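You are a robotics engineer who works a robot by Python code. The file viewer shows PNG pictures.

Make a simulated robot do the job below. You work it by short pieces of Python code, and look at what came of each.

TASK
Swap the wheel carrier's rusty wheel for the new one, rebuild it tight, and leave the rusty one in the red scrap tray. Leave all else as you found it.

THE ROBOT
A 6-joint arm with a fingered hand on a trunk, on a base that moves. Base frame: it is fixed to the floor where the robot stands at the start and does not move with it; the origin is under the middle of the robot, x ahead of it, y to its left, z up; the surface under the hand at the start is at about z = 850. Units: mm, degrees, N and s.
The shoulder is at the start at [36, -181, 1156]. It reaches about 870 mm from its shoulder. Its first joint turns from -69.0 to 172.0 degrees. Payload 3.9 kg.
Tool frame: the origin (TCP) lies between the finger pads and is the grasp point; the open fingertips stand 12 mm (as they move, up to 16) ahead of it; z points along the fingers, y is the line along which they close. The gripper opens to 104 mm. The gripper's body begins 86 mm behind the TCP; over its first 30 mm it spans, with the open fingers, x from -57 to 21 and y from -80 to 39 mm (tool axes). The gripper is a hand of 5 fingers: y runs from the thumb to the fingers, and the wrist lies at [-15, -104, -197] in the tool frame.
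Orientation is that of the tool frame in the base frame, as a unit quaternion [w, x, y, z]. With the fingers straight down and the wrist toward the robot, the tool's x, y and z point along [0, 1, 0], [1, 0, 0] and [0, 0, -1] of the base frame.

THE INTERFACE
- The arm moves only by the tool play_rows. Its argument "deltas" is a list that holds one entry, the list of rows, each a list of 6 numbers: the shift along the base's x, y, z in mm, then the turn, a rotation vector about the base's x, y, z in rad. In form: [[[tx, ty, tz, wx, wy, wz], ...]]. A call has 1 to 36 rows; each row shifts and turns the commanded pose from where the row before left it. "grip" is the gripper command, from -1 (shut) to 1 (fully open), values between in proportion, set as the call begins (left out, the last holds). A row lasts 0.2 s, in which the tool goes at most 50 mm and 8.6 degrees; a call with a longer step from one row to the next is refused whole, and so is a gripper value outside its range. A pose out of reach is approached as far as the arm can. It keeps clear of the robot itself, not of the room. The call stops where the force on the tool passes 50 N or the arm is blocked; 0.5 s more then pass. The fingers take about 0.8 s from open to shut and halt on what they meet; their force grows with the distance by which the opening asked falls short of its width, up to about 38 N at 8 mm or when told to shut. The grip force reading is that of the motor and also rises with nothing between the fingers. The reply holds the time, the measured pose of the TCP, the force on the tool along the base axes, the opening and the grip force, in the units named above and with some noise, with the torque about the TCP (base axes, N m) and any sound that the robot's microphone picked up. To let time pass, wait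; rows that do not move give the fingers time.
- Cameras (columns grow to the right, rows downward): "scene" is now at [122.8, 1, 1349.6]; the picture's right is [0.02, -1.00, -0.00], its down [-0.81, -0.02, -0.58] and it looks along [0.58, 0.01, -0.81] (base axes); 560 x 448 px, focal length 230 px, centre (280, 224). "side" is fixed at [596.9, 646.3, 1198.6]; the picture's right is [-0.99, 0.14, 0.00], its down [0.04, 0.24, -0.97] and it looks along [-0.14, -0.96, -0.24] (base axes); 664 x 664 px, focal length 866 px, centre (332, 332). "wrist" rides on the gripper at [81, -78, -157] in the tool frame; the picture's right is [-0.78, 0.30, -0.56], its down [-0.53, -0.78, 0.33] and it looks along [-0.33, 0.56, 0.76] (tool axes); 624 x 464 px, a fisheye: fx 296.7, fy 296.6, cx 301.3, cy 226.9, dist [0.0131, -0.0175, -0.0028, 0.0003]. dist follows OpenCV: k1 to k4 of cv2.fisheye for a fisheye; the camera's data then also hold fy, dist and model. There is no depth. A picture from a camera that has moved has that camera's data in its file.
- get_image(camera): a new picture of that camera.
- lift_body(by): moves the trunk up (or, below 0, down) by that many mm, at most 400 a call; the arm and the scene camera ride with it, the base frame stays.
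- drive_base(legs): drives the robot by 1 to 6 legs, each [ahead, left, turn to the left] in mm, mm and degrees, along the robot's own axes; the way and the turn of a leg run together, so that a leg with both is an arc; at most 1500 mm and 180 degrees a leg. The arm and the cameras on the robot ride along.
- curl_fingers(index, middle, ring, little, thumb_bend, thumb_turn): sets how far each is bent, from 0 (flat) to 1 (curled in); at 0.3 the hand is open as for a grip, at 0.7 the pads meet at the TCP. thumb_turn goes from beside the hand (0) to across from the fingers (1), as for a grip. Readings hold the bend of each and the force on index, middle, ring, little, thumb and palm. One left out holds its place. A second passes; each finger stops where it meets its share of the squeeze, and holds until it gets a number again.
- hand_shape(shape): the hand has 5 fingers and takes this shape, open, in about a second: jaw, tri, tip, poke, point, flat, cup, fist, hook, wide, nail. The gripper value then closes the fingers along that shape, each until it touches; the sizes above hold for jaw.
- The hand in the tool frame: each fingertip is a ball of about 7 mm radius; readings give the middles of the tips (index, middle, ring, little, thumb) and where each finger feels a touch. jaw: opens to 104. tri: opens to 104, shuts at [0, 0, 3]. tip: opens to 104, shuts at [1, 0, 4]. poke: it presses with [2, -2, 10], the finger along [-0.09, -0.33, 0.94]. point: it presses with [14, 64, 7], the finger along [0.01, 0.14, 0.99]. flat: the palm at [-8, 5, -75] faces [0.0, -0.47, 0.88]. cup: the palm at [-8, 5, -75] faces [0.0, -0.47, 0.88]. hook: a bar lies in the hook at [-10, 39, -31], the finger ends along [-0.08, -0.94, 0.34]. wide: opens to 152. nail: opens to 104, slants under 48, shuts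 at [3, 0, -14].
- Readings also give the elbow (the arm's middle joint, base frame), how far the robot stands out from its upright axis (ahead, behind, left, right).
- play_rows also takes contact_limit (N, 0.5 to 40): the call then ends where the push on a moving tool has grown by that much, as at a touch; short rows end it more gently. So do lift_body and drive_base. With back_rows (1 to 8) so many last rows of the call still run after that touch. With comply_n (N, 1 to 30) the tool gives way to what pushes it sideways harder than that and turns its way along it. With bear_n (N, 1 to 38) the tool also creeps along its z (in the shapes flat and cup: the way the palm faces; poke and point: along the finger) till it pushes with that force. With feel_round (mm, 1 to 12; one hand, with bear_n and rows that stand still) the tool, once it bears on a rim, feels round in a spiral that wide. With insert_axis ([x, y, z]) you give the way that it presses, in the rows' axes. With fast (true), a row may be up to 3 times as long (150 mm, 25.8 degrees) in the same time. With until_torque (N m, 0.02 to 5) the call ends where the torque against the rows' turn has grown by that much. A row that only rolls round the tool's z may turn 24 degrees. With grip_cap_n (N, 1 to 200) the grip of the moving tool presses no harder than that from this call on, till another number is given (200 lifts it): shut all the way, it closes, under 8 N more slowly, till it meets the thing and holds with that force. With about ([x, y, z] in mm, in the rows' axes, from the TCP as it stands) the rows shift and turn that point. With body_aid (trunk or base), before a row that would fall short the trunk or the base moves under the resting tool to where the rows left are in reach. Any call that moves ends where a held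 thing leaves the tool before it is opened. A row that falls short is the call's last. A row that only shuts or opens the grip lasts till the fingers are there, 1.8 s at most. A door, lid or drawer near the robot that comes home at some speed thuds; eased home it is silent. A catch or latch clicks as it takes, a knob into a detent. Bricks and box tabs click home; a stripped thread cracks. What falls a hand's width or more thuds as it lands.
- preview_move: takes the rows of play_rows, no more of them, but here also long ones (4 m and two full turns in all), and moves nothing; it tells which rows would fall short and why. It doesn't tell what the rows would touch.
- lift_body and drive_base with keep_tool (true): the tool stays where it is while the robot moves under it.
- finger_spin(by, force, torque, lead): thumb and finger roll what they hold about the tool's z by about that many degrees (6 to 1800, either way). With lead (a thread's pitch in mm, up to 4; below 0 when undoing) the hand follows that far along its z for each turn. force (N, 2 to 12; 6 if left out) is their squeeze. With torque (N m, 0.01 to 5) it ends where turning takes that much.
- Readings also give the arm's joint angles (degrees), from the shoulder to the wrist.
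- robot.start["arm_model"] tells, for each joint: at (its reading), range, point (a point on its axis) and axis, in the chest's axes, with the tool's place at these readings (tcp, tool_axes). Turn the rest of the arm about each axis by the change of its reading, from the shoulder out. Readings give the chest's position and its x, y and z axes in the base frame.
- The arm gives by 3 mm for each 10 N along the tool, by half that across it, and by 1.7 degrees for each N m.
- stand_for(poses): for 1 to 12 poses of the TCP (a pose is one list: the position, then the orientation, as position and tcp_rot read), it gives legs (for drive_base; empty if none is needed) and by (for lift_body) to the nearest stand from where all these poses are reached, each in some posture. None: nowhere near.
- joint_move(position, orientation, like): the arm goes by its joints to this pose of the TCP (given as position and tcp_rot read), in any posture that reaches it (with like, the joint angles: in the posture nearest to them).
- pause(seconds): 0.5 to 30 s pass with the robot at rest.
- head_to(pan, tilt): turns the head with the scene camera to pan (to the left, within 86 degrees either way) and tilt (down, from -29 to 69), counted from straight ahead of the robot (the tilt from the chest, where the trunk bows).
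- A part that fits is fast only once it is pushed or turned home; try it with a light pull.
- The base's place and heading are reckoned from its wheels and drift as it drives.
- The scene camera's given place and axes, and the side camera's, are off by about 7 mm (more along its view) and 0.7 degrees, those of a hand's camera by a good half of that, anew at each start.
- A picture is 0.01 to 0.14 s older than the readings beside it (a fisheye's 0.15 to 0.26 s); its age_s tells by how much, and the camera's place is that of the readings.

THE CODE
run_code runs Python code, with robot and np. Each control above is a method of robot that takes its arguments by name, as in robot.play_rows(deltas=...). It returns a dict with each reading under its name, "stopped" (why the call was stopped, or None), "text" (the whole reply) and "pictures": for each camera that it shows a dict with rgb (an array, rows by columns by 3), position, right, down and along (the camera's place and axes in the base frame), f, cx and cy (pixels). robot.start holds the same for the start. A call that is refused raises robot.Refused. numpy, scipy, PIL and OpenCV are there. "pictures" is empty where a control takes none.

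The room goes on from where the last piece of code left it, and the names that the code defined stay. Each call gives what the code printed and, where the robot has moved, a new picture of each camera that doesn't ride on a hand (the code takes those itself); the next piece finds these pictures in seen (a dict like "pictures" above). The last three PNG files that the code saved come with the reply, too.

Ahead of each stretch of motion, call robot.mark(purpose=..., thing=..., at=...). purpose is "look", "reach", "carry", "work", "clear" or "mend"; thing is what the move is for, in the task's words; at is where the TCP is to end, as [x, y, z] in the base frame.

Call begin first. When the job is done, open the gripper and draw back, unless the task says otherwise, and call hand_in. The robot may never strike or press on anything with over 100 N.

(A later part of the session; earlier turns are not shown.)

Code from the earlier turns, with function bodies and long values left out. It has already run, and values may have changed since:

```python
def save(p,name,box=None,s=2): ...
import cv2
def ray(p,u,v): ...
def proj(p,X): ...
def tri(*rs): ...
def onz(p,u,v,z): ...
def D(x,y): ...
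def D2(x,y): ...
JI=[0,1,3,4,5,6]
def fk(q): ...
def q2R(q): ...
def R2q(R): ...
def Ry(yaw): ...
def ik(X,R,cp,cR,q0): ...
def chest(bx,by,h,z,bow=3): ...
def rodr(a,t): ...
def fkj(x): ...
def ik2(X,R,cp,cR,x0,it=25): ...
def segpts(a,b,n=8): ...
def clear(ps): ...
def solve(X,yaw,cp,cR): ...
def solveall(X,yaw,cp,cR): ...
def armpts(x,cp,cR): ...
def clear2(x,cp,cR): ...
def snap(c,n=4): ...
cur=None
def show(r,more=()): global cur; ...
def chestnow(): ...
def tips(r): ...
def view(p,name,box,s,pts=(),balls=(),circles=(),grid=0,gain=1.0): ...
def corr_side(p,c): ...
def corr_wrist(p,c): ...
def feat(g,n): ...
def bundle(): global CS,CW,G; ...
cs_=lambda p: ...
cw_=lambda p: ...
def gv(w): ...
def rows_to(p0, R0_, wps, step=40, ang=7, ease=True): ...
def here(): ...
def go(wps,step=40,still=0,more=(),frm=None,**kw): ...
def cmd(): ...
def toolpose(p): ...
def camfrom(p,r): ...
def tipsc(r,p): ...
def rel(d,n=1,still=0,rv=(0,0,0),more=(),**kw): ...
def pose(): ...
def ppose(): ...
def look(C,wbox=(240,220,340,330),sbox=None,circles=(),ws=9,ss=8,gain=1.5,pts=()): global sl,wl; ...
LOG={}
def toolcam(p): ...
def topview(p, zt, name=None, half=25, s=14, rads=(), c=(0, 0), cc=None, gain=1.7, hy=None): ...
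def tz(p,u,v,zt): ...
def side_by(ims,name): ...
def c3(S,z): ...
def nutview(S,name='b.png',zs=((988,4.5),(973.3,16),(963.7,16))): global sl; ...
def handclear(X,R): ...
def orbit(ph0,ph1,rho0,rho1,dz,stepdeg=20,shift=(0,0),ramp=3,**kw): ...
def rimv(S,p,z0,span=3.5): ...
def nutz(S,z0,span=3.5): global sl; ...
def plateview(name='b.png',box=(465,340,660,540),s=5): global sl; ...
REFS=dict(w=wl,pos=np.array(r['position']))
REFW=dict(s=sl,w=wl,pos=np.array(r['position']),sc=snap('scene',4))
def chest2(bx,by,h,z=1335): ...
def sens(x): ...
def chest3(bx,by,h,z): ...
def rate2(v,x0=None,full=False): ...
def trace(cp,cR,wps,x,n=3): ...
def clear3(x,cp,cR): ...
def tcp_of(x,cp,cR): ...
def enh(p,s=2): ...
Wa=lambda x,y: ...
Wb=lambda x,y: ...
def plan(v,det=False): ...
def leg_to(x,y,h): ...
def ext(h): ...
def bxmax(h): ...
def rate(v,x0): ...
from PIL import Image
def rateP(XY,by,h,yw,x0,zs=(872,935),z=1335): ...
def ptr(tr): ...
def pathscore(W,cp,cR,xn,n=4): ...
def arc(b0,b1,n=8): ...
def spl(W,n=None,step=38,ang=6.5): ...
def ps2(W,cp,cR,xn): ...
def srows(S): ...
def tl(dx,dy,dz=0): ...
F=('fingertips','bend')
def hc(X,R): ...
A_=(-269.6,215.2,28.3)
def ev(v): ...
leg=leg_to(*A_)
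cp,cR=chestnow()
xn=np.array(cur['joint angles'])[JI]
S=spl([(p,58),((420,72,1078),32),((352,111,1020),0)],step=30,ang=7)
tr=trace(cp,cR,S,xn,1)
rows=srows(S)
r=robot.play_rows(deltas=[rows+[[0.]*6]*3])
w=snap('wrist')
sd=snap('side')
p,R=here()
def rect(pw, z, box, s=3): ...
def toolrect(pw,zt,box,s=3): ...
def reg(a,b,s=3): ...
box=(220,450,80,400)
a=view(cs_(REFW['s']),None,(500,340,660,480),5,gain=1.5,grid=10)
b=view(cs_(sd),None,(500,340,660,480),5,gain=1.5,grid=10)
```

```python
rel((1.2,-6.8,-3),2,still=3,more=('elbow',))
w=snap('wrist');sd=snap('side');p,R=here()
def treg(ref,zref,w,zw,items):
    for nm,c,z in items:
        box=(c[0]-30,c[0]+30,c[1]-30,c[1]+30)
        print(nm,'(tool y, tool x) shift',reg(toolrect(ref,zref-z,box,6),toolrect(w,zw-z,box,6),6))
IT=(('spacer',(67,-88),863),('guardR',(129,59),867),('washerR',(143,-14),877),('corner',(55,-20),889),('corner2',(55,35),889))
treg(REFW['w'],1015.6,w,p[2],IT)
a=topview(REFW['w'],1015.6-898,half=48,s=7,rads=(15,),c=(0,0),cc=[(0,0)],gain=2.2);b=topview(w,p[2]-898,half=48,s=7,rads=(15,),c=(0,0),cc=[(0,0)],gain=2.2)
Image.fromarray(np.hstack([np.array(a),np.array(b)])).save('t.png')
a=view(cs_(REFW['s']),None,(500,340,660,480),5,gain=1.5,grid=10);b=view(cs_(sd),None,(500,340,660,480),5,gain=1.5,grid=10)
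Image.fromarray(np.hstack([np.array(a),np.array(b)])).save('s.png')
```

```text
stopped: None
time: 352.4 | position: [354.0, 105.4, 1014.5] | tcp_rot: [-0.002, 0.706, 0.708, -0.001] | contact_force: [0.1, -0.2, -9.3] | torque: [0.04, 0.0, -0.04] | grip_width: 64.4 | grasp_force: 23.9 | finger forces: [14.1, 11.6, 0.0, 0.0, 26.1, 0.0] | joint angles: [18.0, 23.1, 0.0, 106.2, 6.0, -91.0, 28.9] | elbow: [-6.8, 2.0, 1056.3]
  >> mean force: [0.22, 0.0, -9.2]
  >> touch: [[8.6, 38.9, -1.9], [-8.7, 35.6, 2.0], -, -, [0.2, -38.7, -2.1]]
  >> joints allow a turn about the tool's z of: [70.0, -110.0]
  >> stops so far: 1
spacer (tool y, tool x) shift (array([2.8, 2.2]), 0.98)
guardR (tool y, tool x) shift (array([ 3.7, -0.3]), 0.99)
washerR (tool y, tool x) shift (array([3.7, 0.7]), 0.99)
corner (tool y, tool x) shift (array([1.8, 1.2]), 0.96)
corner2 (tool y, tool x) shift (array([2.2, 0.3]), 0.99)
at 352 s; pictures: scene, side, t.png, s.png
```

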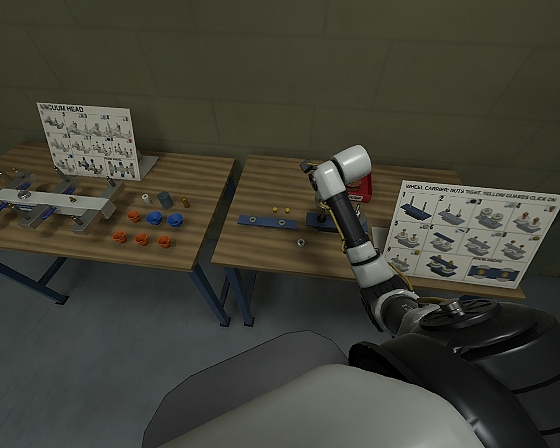

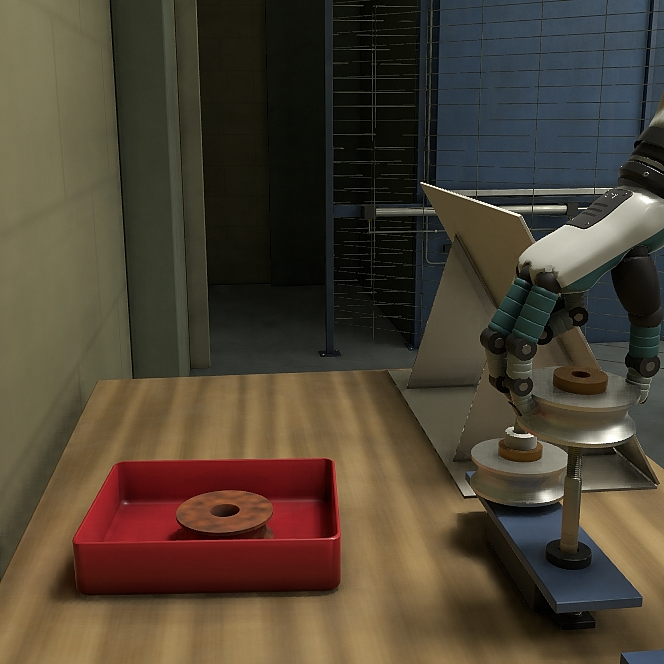

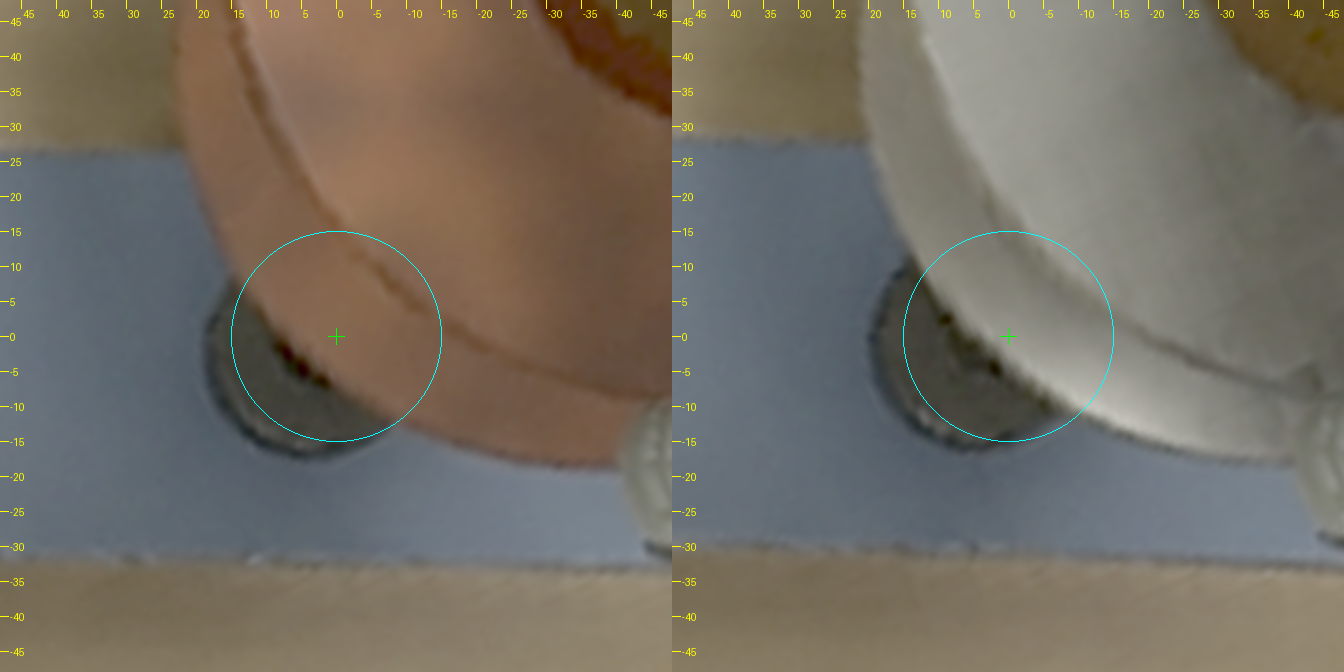

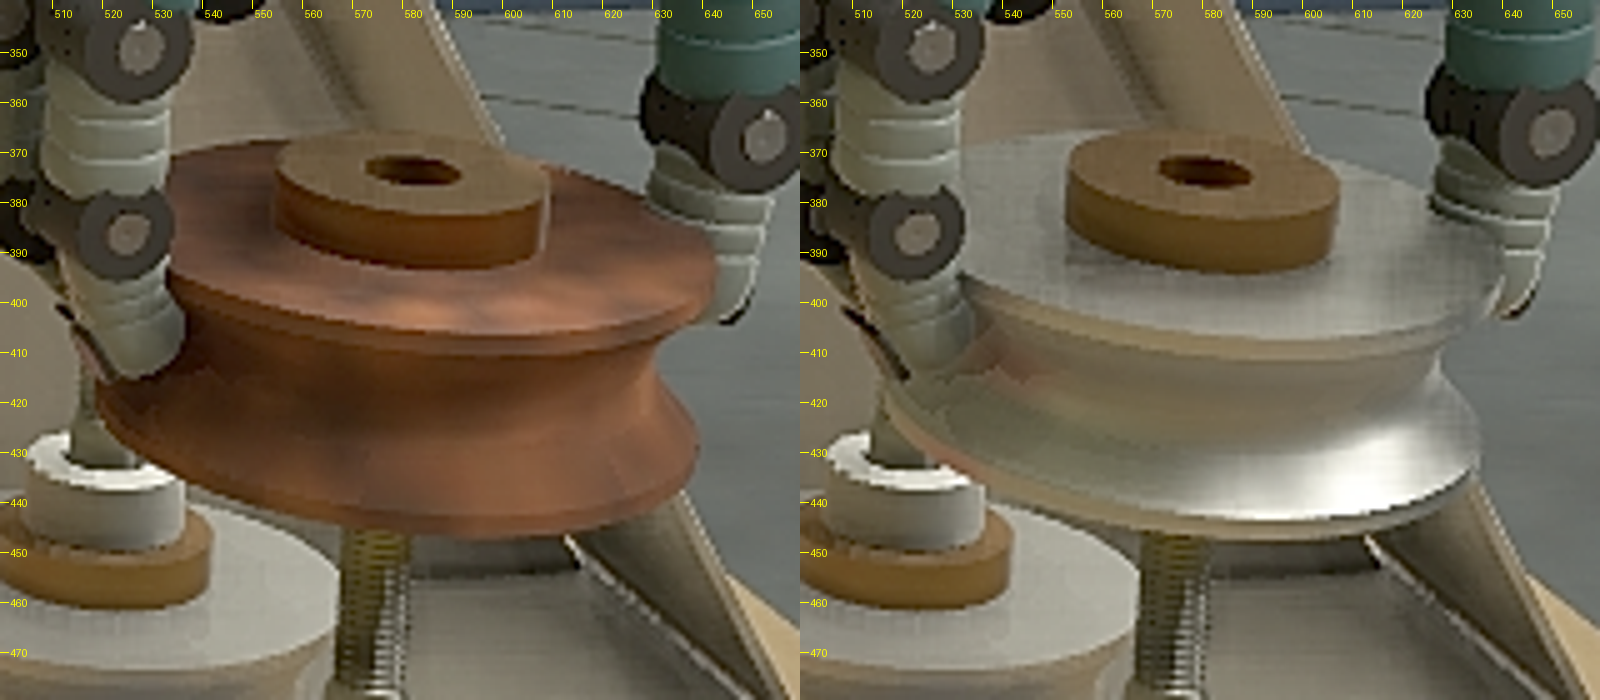

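```python
rows=[[-0.3,0.6,-1.5,0,0,0]]*2+[[0,0,-3.,0,0,0]]*7+[[0.]*6]*2
show(robot.play_rows(deltas=[rows],contact_limit=3))
w=snap('wrist');sd=snap('side');p,R=here()
topview(w,-14,'t.png',half=48,s=9,rads=(17.75,6),c=(0,0),cc=[(2,-0.5)],gain=2.2)
view(cs_(sd),'s.png',(500,370,660,530),6,gain=1.5,grid=10)
```

```text
stopped: None
time: 354.8 | position: [352.4, 106.0, 990.8] | tcp_rot: [-0.002, 0.706, 0.708, -0.001] | contact_force: [0.9, 0.7, -9.4] | torque: [-0.01, 0.02, -0.01] | grip_width: 64.4 | grasp_force: 23.7 | finger forces: [13.9, 11.6, 0.1, 0.0, 25.8, 0.0] | joint angles: [16.1, 22.0, 0.0, 104.4, 4.8, -87.4, 29.0]
  >> mean force: [-0.16, -0.51, -9.45]
  >> touch: [[8.6, 39.0, -2.1], [-9.4, 35.2, 1.0], -, -, [-0.1, -38.6, -1.7]]
  >> joints allow a turn about the tool's z of: [80.0, -120.0]
  >> stops so far: 1
at 355 s; pictures: scene, side, t.png, s.png
```

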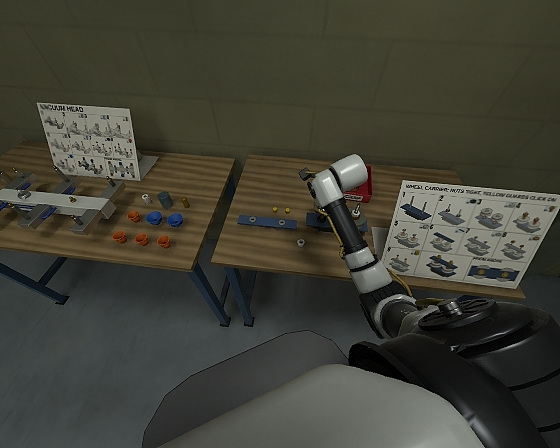

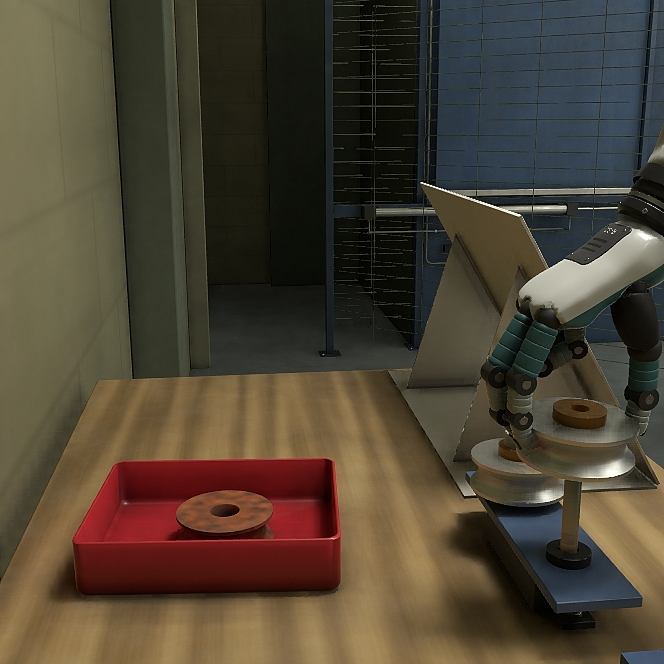

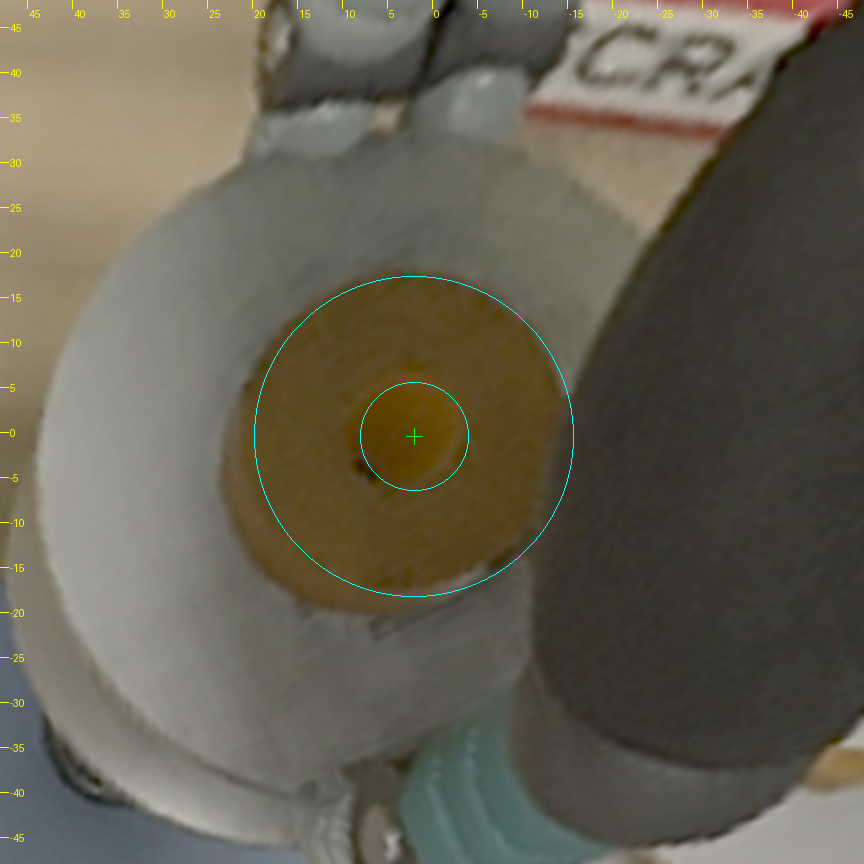

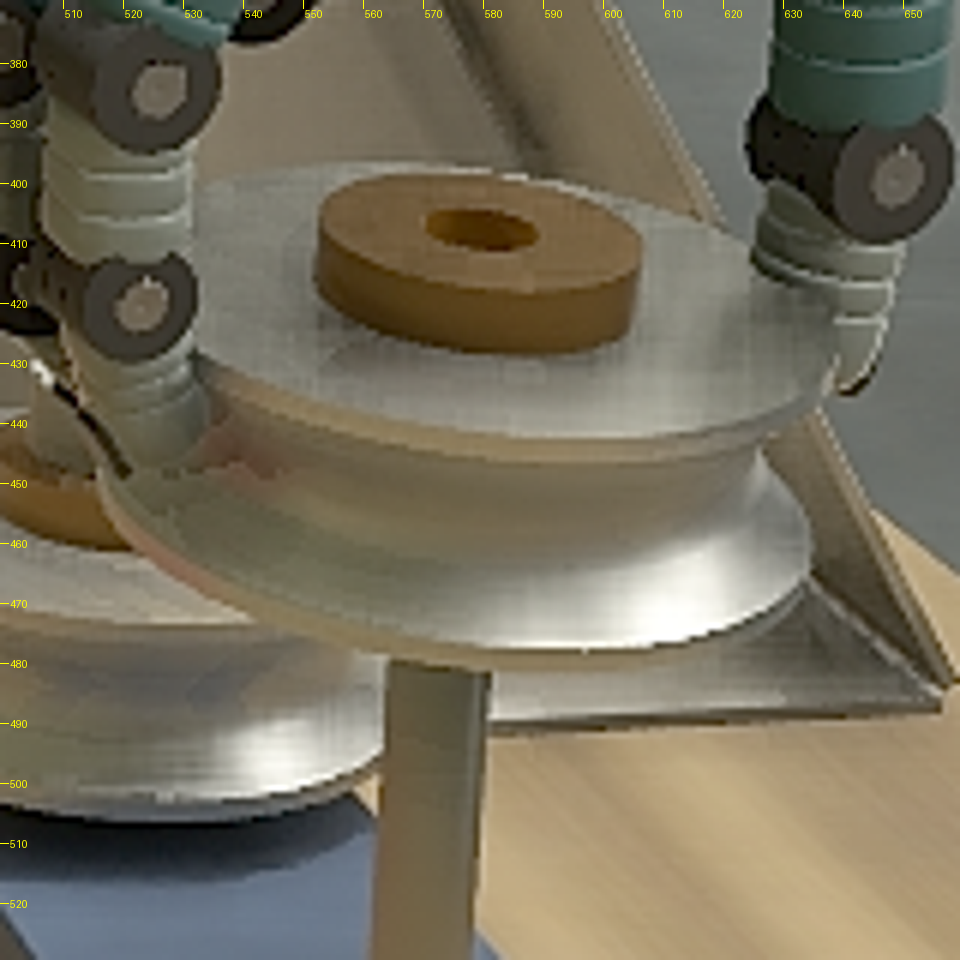

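```python
rows=[[0.05,0.05,-5.,0,0,0]]*12+[[0,0,-2.5,0,0,0]]*7
show(robot.play_rows(deltas=[rows],contact_limit=5))
w=snap('wrist');sd=snap('side');p,R=here()
topview(w,-14,'t.png',half=48,s=9,rads=(17.75,6),c=(0,0),cc=[(2,-0.5)],gain=2.2)
view(cs_(sd),'s.png',(480,400,660,600),5,gain=1.5,grid=10)
```

```text
stopped: stopped in row 19: the force on the tool changed by as much as was asked; the commanded pose now lies on the row's line, as far along as the tool got
time: 359.1 | position: [354.8, 108.5, 921.2] | tcp_rot: [-0.003, 0.706, 0.708, 0.0] | contact_force: [-0.1, 0.9, -6.6] | torque: [0.03, 0.02, -0.03] | grip_width: 64.4 | grasp_force: 24.2 | finger forces: [13.3, 11.4, 0.0, 0.0, 24.7, 0.1] | joint angles: [12.4, 19.0, 0.0, 96.0, 1.6, -75.5, 29.1]
  >> touch: [[9.0, 39.4, -3.0], [-8.2, 35.2, 1.6], -, -, [-0.7, -38.7, -2.2]]
  >> joints allow a turn about the tool's z of: [130.0, -130.0]
  >> stops so far: 1
  >> stopped in row 19: the force on the tool changed by as much as was asked; the commanded pose now lies on the row's line, as far along as the tool got
at 359 s; pictures: scene, side, t.png, s.png
```

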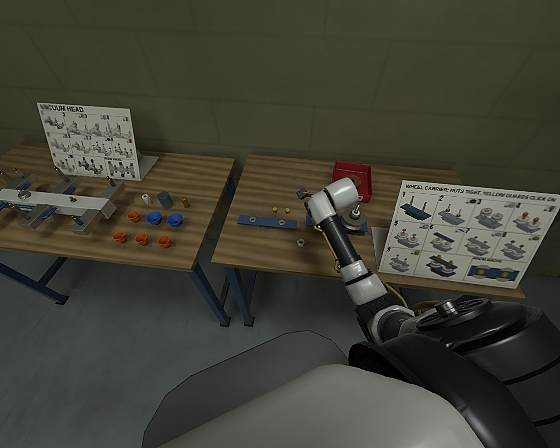

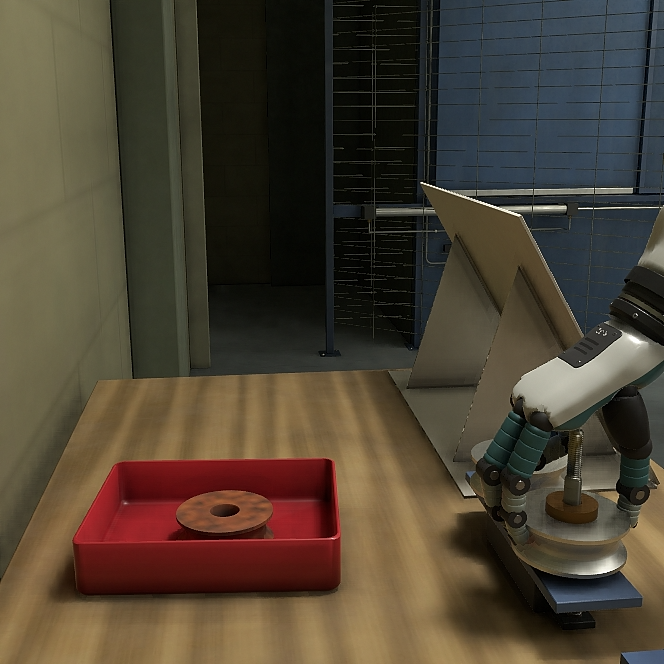

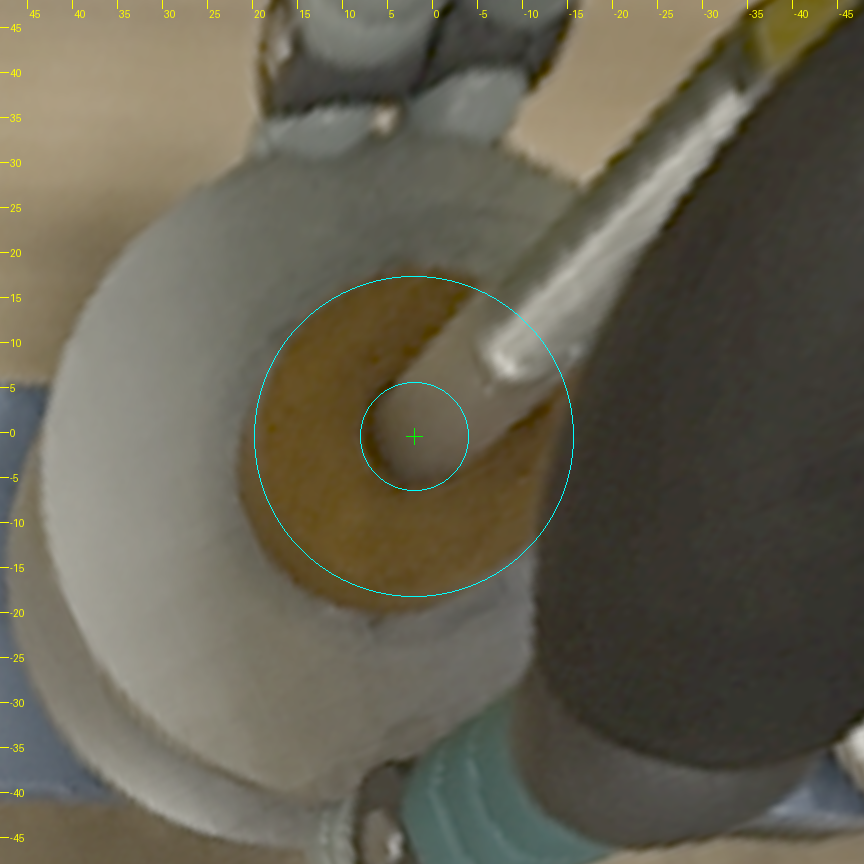

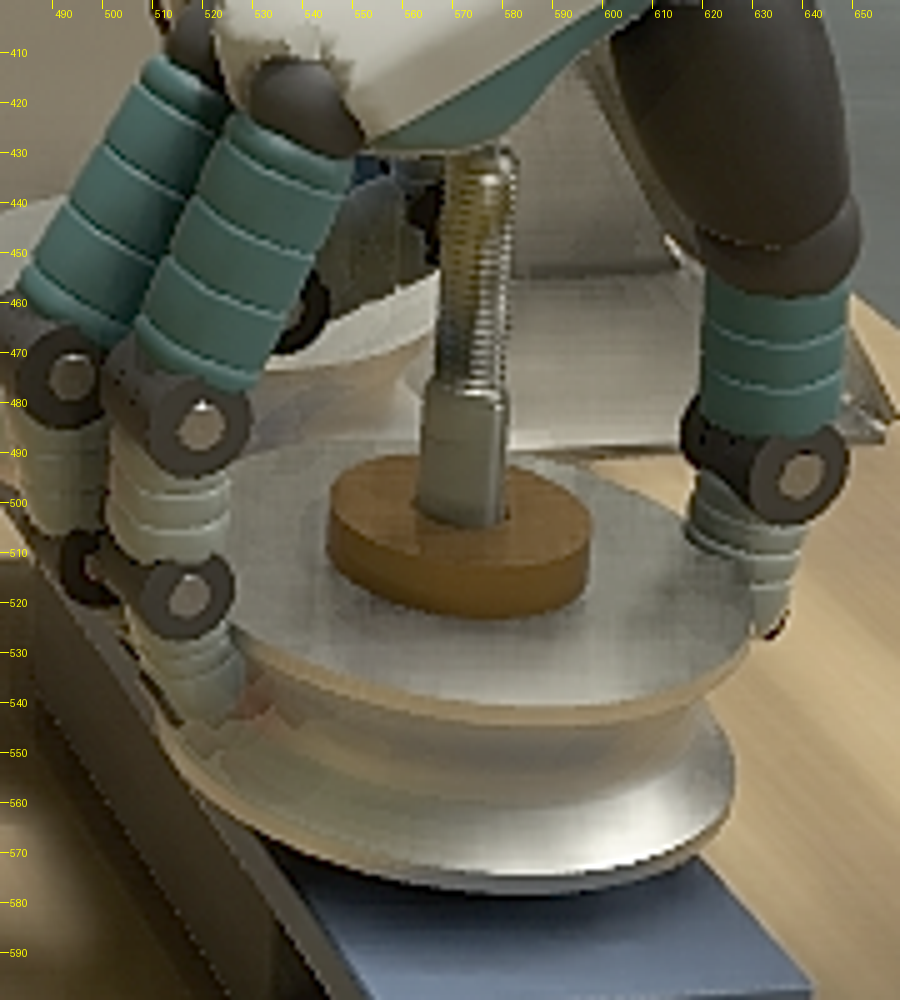

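```python
robot.mark(purpose='clear',thing='new wheel on the left stud',at=[354,108,1003])
rel((0,0,-0.5),1,still=2,grip=gv(96))
p,R=here()
rel((0,0,1003-p[2]),4)
robot.mark(purpose='reach',thing='grey spacer',at=[266,175,862])
p,R=here()
S=spl([(p,0),((322,140,995),0),((278,170,935),0),((266.5,175,884),0)],step=32)
r=robot.play_rows(deltas=[srows(S)+[[0.]*6]*3],grip=gv(42));show(r,F)
w=snap('wrist');sd=snap('side');p,R=here()
topview(w,p[2]-863,'t.png',half=35,s=12,rads=(12.5,6.5),c=(0,0),cc=[(0.7,0.7)],gain=1.7)
view(cs_(sd),'s.png',(480,400,660,600),5,gain=1.5,grid=10)
print(type(LOG['sp']),type(REFS),REFS.keys() if isinstance(REFS,dict) else '')
```

```text
stopped: None
time: 360.9 | position: [353.1, 108.1, 920.9] | tcp_rot: [-0.002, 0.706, 0.708, -0.001] | contact_force: [-0.5, -0.6, 0.4] | torque: [0.0, 0.0, 0.01] | grip_width: 94.5 | grasp_force: 0.1 | finger forces: [0.0, 0.0, 0.1, 0.1, 0.0, 0.1] | joint angles: [12.2, 18.9, 0.0, 95.9, 1.5, -75.2, 29.2]
  >> mean force: [0.14, -0.03, -0.08]
  >> joints allow a turn about the tool's z of: [130.0, -130.0]
  >> stops so far: 1
stopped: None
time: 362.3 | position: [354.6, 108.6, 1003.2] | tcp_rot: [-0.002, 0.706, 0.708, -0.001] | contact_force: [-0.1, 0.1, 0.0] | torque: [-0.02, -0.02, 0.02] | grip_width: 94.5 | grasp_force: 0.1 | finger forces: [0.0, 0.1, 0.1, 0.1, 0.1, 0.0] | joint angles: [17.4, 22.1, 0.0, 104.5, 5.1, -88.8, 28.7]
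  >> joints allow a turn about the tool's z of: [80.0, -110.0]
  >> stops so far: 1
stopped: None
time: 365.0 | position: [265.2, 173.1, 882.8] | tcp_rot: [0.004, 0.706, 0.708, 0.0] | contact_force: [-0.3, 0.0, -0.5] | torque: [-0.02, -0.02, -0.02] | grip_width: 40.7 | grasp_force: 0.1 | finger forces: [0.0, 0.0, 0.0, 0.1, 0.1, 0.0] | joint angles: [3.1, 1.4, 0.0, 103.0, -16.2, -72.9, 28.0] | fingertips: [[8.9, 28.2, 4.3], [-9.0, 27.8, 4.4], [-24.9, -7.1, -55.1], [-35.7, -7.6, -61.8], [0.7, -28.3, 3.2]] | bend: [0.54, 0.54, 0.95, 0.96, 0.55, 1.0]
  >> mean force: [0.13, -0.14, -0.22]
  >> joints allow a turn about the tool's z of: [100.0, -130.0]
  >> stops so far: 1
<class 'dict'> <class 'dict'> dict_keys(['w', 'pos', 's'])
at 365 s; pictures: scene, side, t.png, s.png
```

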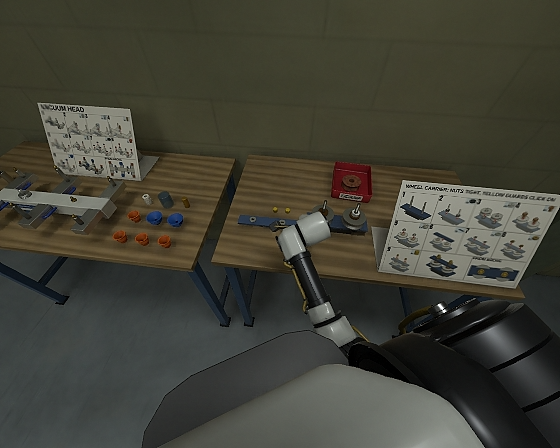

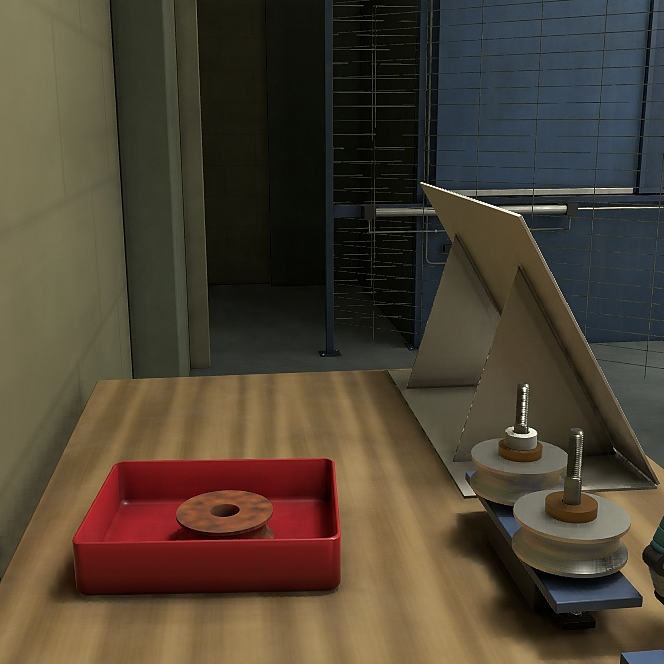

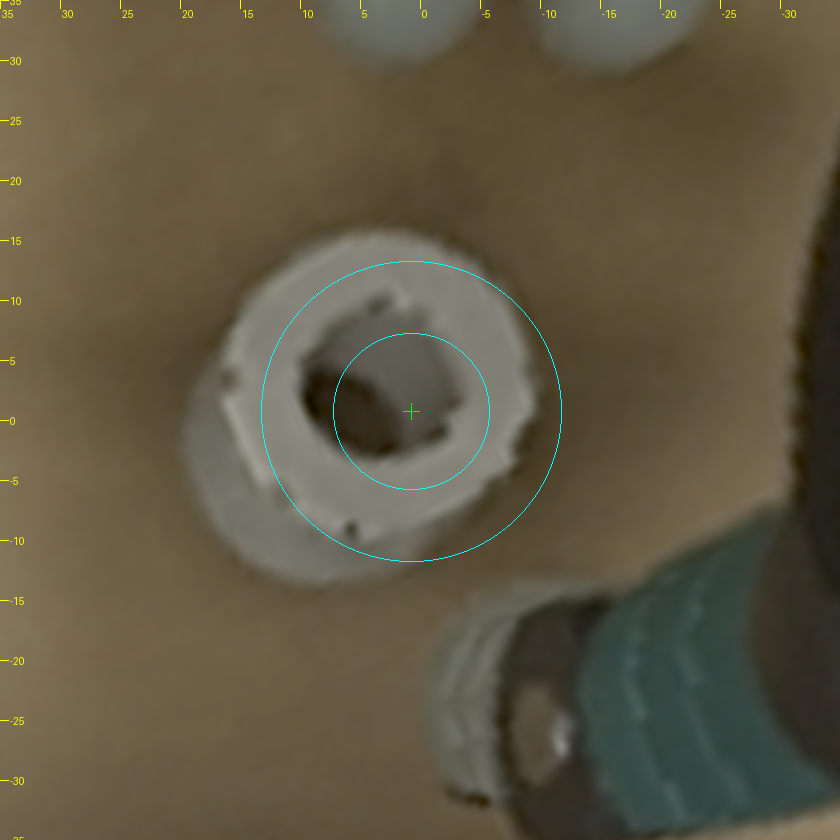

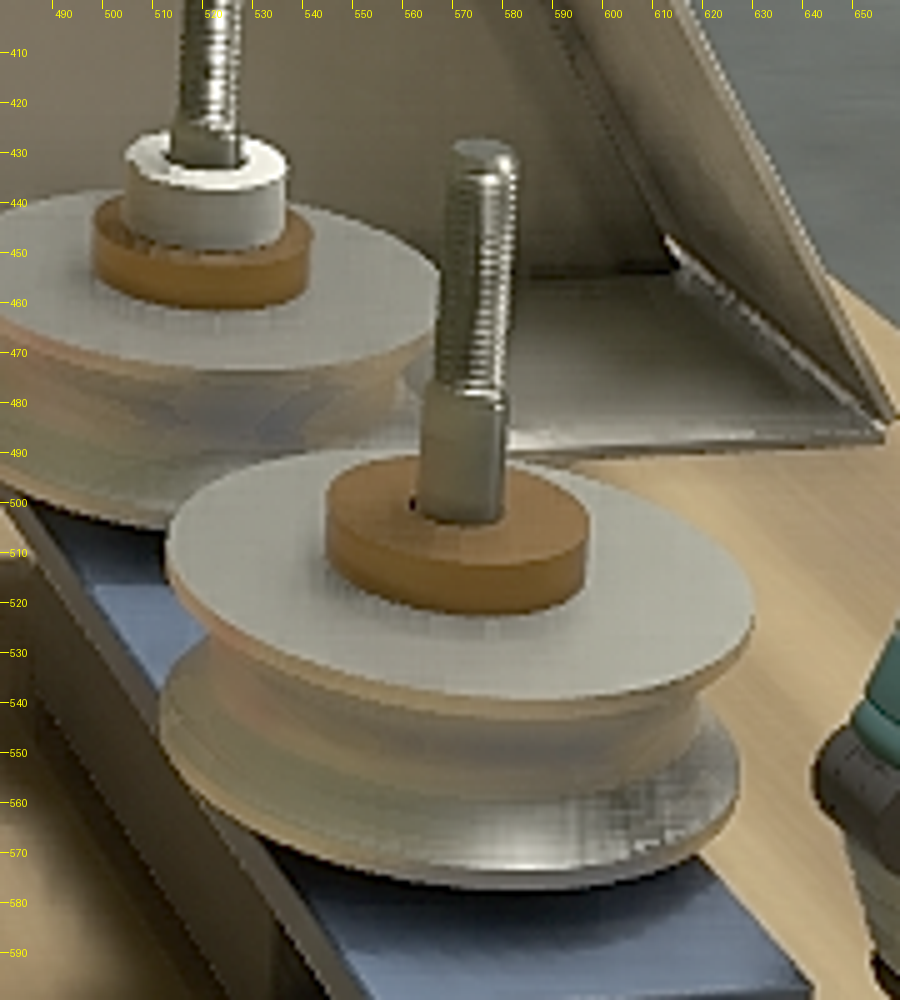

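```python
rel(tl(2.4,2.2,-16.5),3)
rel((0,0,-4),4,contact_limit=2)
p,R=here()
rel((0,0,0),1,still=3,grip=-1,grip_cap_n=7,more=F)
w=snap('wrist');p,R=here()
a=topview(w,p[2]-863,half=30,s=12,rads=(12.5,6.5),c=(0,0),cc=[(0.7,0.7)],gain=1.7)
b=topview(REFS['w'],p[2]-863,half=30,s=12,rads=(12.5,6.5),c=(0,0),cc=[(0.7,0.7)],gain=1.7)
Image.fromarray(np.hstack([np.array(b),np.array(a)])).save('t.png');print(REFS['pos'])
```

```text
stopped: None
time: 365.9 | position: [267.9, 176.3, 865.0] | tcp_rot: [0.004, 0.707, 0.708, 0.0] | contact_force: [0.5, -0.2, 0.8] | torque: [0.02, -0.02, 0.0] | grip_width: 40.7 | grasp_force: 0.0 | finger forces: [0.0, 0.0, 0.0, 0.0, 0.0, 0.0] | joint angles: [3.0, 1.2, 0.0, 100.0, -16.7, -69.9, 28.9]
  >> joints allow a turn about the tool's z of: [100.0, -140.0]
  >> stops so far: 1
stopped: None
time: 367.1 | position: [267.5, 176.3, 860.3] | tcp_rot: [0.004, 0.707, 0.708, 0.0] | contact_force: [-0.5, 0.1, 1.3] | torque: [0.02, 0.04, -0.02] | grip_width: 40.7 | grasp_force: 0.0 | finger forces: [0.0, 0.0, 0.0, 0.0, 0.9, 0.0] | joint angles: [3.0, 1.1, 0.0, 99.2, -16.8, -69.2, 29.1]
  >> touch: [-, -, -, -, [3.7, -32.9, 11.3]]
  >> joints allow a turn about the tool's z of: [110.0, -140.0]
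  >> stops so far: 1
stopped: None
time: 368.5 | position: [267.5, 175.9, 860.7] | tcp_rot: [0.004, 0.707, 0.708, 0.0] | contact_force: [-0.6, -0.1, 1.4] | torque: [-0.01, 0.04, -0.03] | grip_width: 15.6 | grasp_force: 7.2 | finger forces: [1.9, 2.5, 0.0, 0.0, 5.7, 0.0] | joint angles: [3.0, 1.2, 0.0, 99.3, -16.7, -69.3, 29.1] | fingertips: [[8.1, 14.7, 3.4], [-8.2, 13.2, 4.5], [-25.6, -7.1, -56.6], [-36.1, -8.1, -63.1], [0.1, -19.1, 3.0]] | bend: [0.63, 0.65, 0.96, 0.97, 0.62, 1.0]
  >> mean force: [-0.3, 0.03, 1.83]
  >> touch: [[7.0, 10.3, 3.7], [-4.9, 8.5, 3.9], -, -, [2.0, -16.3, 6.2]]
  >> joints allow a turn about the tool's z of: [110.0, -140.0]
  >> stops so far: 1
[ 351.6  111.3 1001.6]
at 368 s; pictures: scene, side, t.png
```

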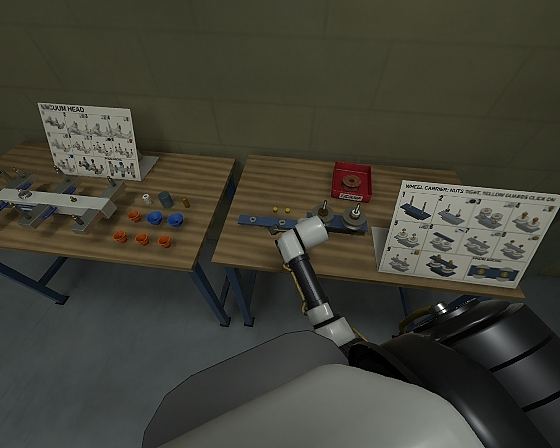

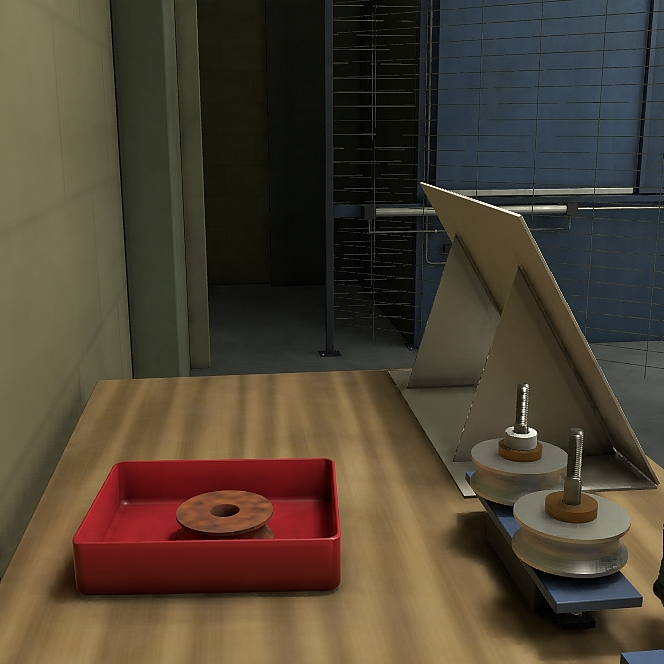

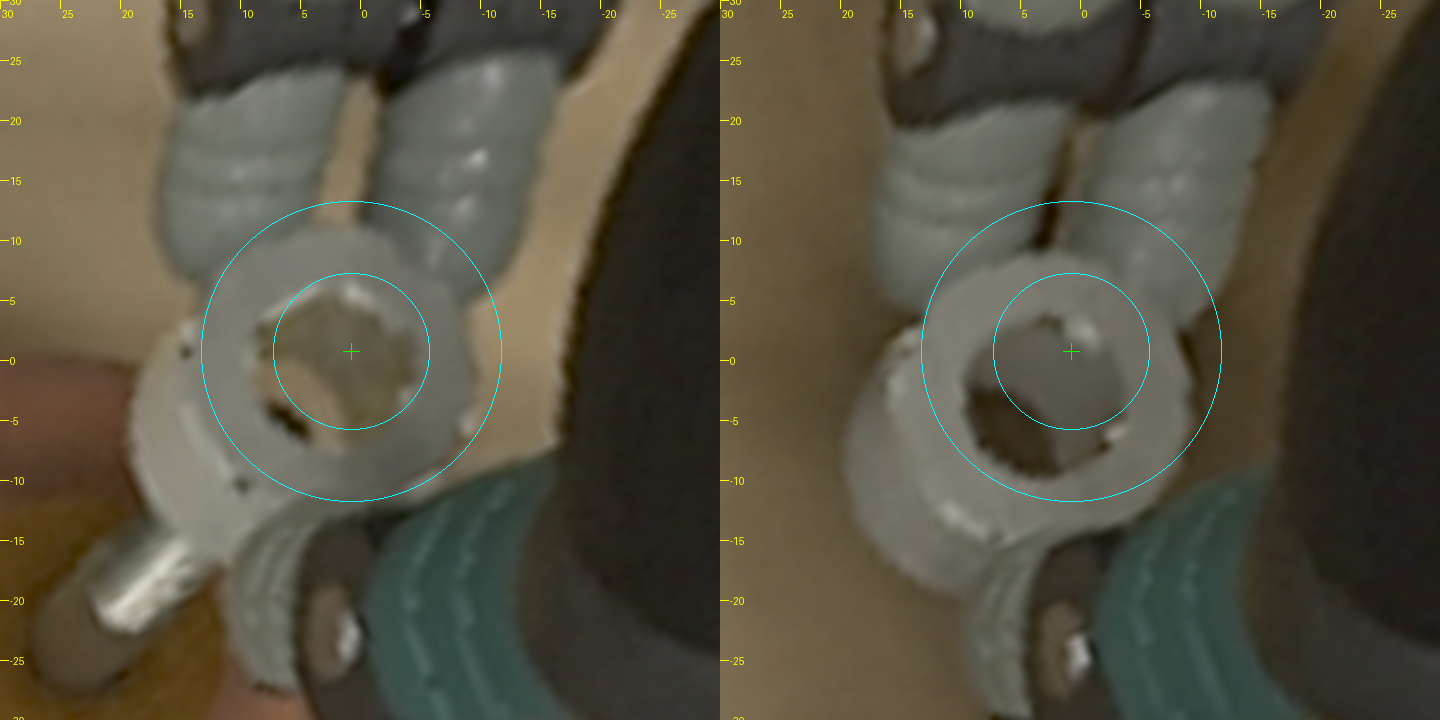

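```python
robot.mark(purpose='carry',thing='grey spacer to the left stud',at=[355,107,946])
p,R=here()
S=spl([(p,0),((269,175,905),0),((300,150,985),0),((340,119,1010),0),((355.5,106.8,1005),0)],step=30)
r=robot.play_rows(deltas=[srows(S)+[[0.]*6]*3]);show(r,F)
w=snap('wrist');sd=snap('side');p,R=here()
def duo(ref,now,zr,zn,name='t.png',**kw):
    Image.fromarray(np.hstack([np.array(topview(ref,zr,**kw)),np.array(topview(now,zn,**kw))])).save(name)
def duos(ref,now,box,s,name='s.png',**kw):
    Image.fromarray(np.hstack([np.array(view(cs_(ref),None,box,s,gain=1.5,grid=10,**kw)),np.array(view(cs_(now),None,box,s,gain=1.5,grid=10,**kw))])).save(name)
duo(REFS['w'],w,-0.5,-0.5,half=30,s=12,rads=(12.5,6.5),c=(0,0),cc=[(0.7,0.7)])
duo(REFS['w'],w,1001.6-933.5,p[2]-933.5,'t2.png',half=30,s=12,rads=(17.75,6),c=(0,0),cc=[(0.7,0.7)])
duos(REFS['s'],sd,(540,385,620,465),9)
```

```text
stopped: None
time: 371.0 | position: [356.1, 107.2, 1007.6] | tcp_rot: [0.0, 0.71, 0.704, 0.002] | contact_force: [0.8, -0.4, 0.2] | torque: [-0.02, -0.01, 0.01] | grip_width: 15.9 | grasp_force: 7.5 | finger forces: [4.7, 3.5, 0.0, 0.0, 7.1, 0.0] | joint angles: [18.0, 22.4, 0.0, 104.7, 5.1, -89.4, 29.1] | fingertips: [[9.2, 16.1, 3.2], [-8.7, 10.9, 4.6], [-25.2, -4.3, -65.3], [-36.7, -5.6, -69.7], [-2.0, -18.1, 2.1]] | bend: [0.64, 0.67, 1.0, 1.0, 0.63, 1.0]
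  >> mean force: [0.15, -0.22, 0.09]
  >> touch: [[8.3, 10.9, 4.3], [-6.2, 8.3, 8.1], -, -, [1.2, -12.4, 2.9]]
  >> joints allow a turn about the tool's z of: [80.0, -110.0]
  >> stops so far: 1
at 371 s; pictures: scene, side, t.png, t2.png, s.png
```

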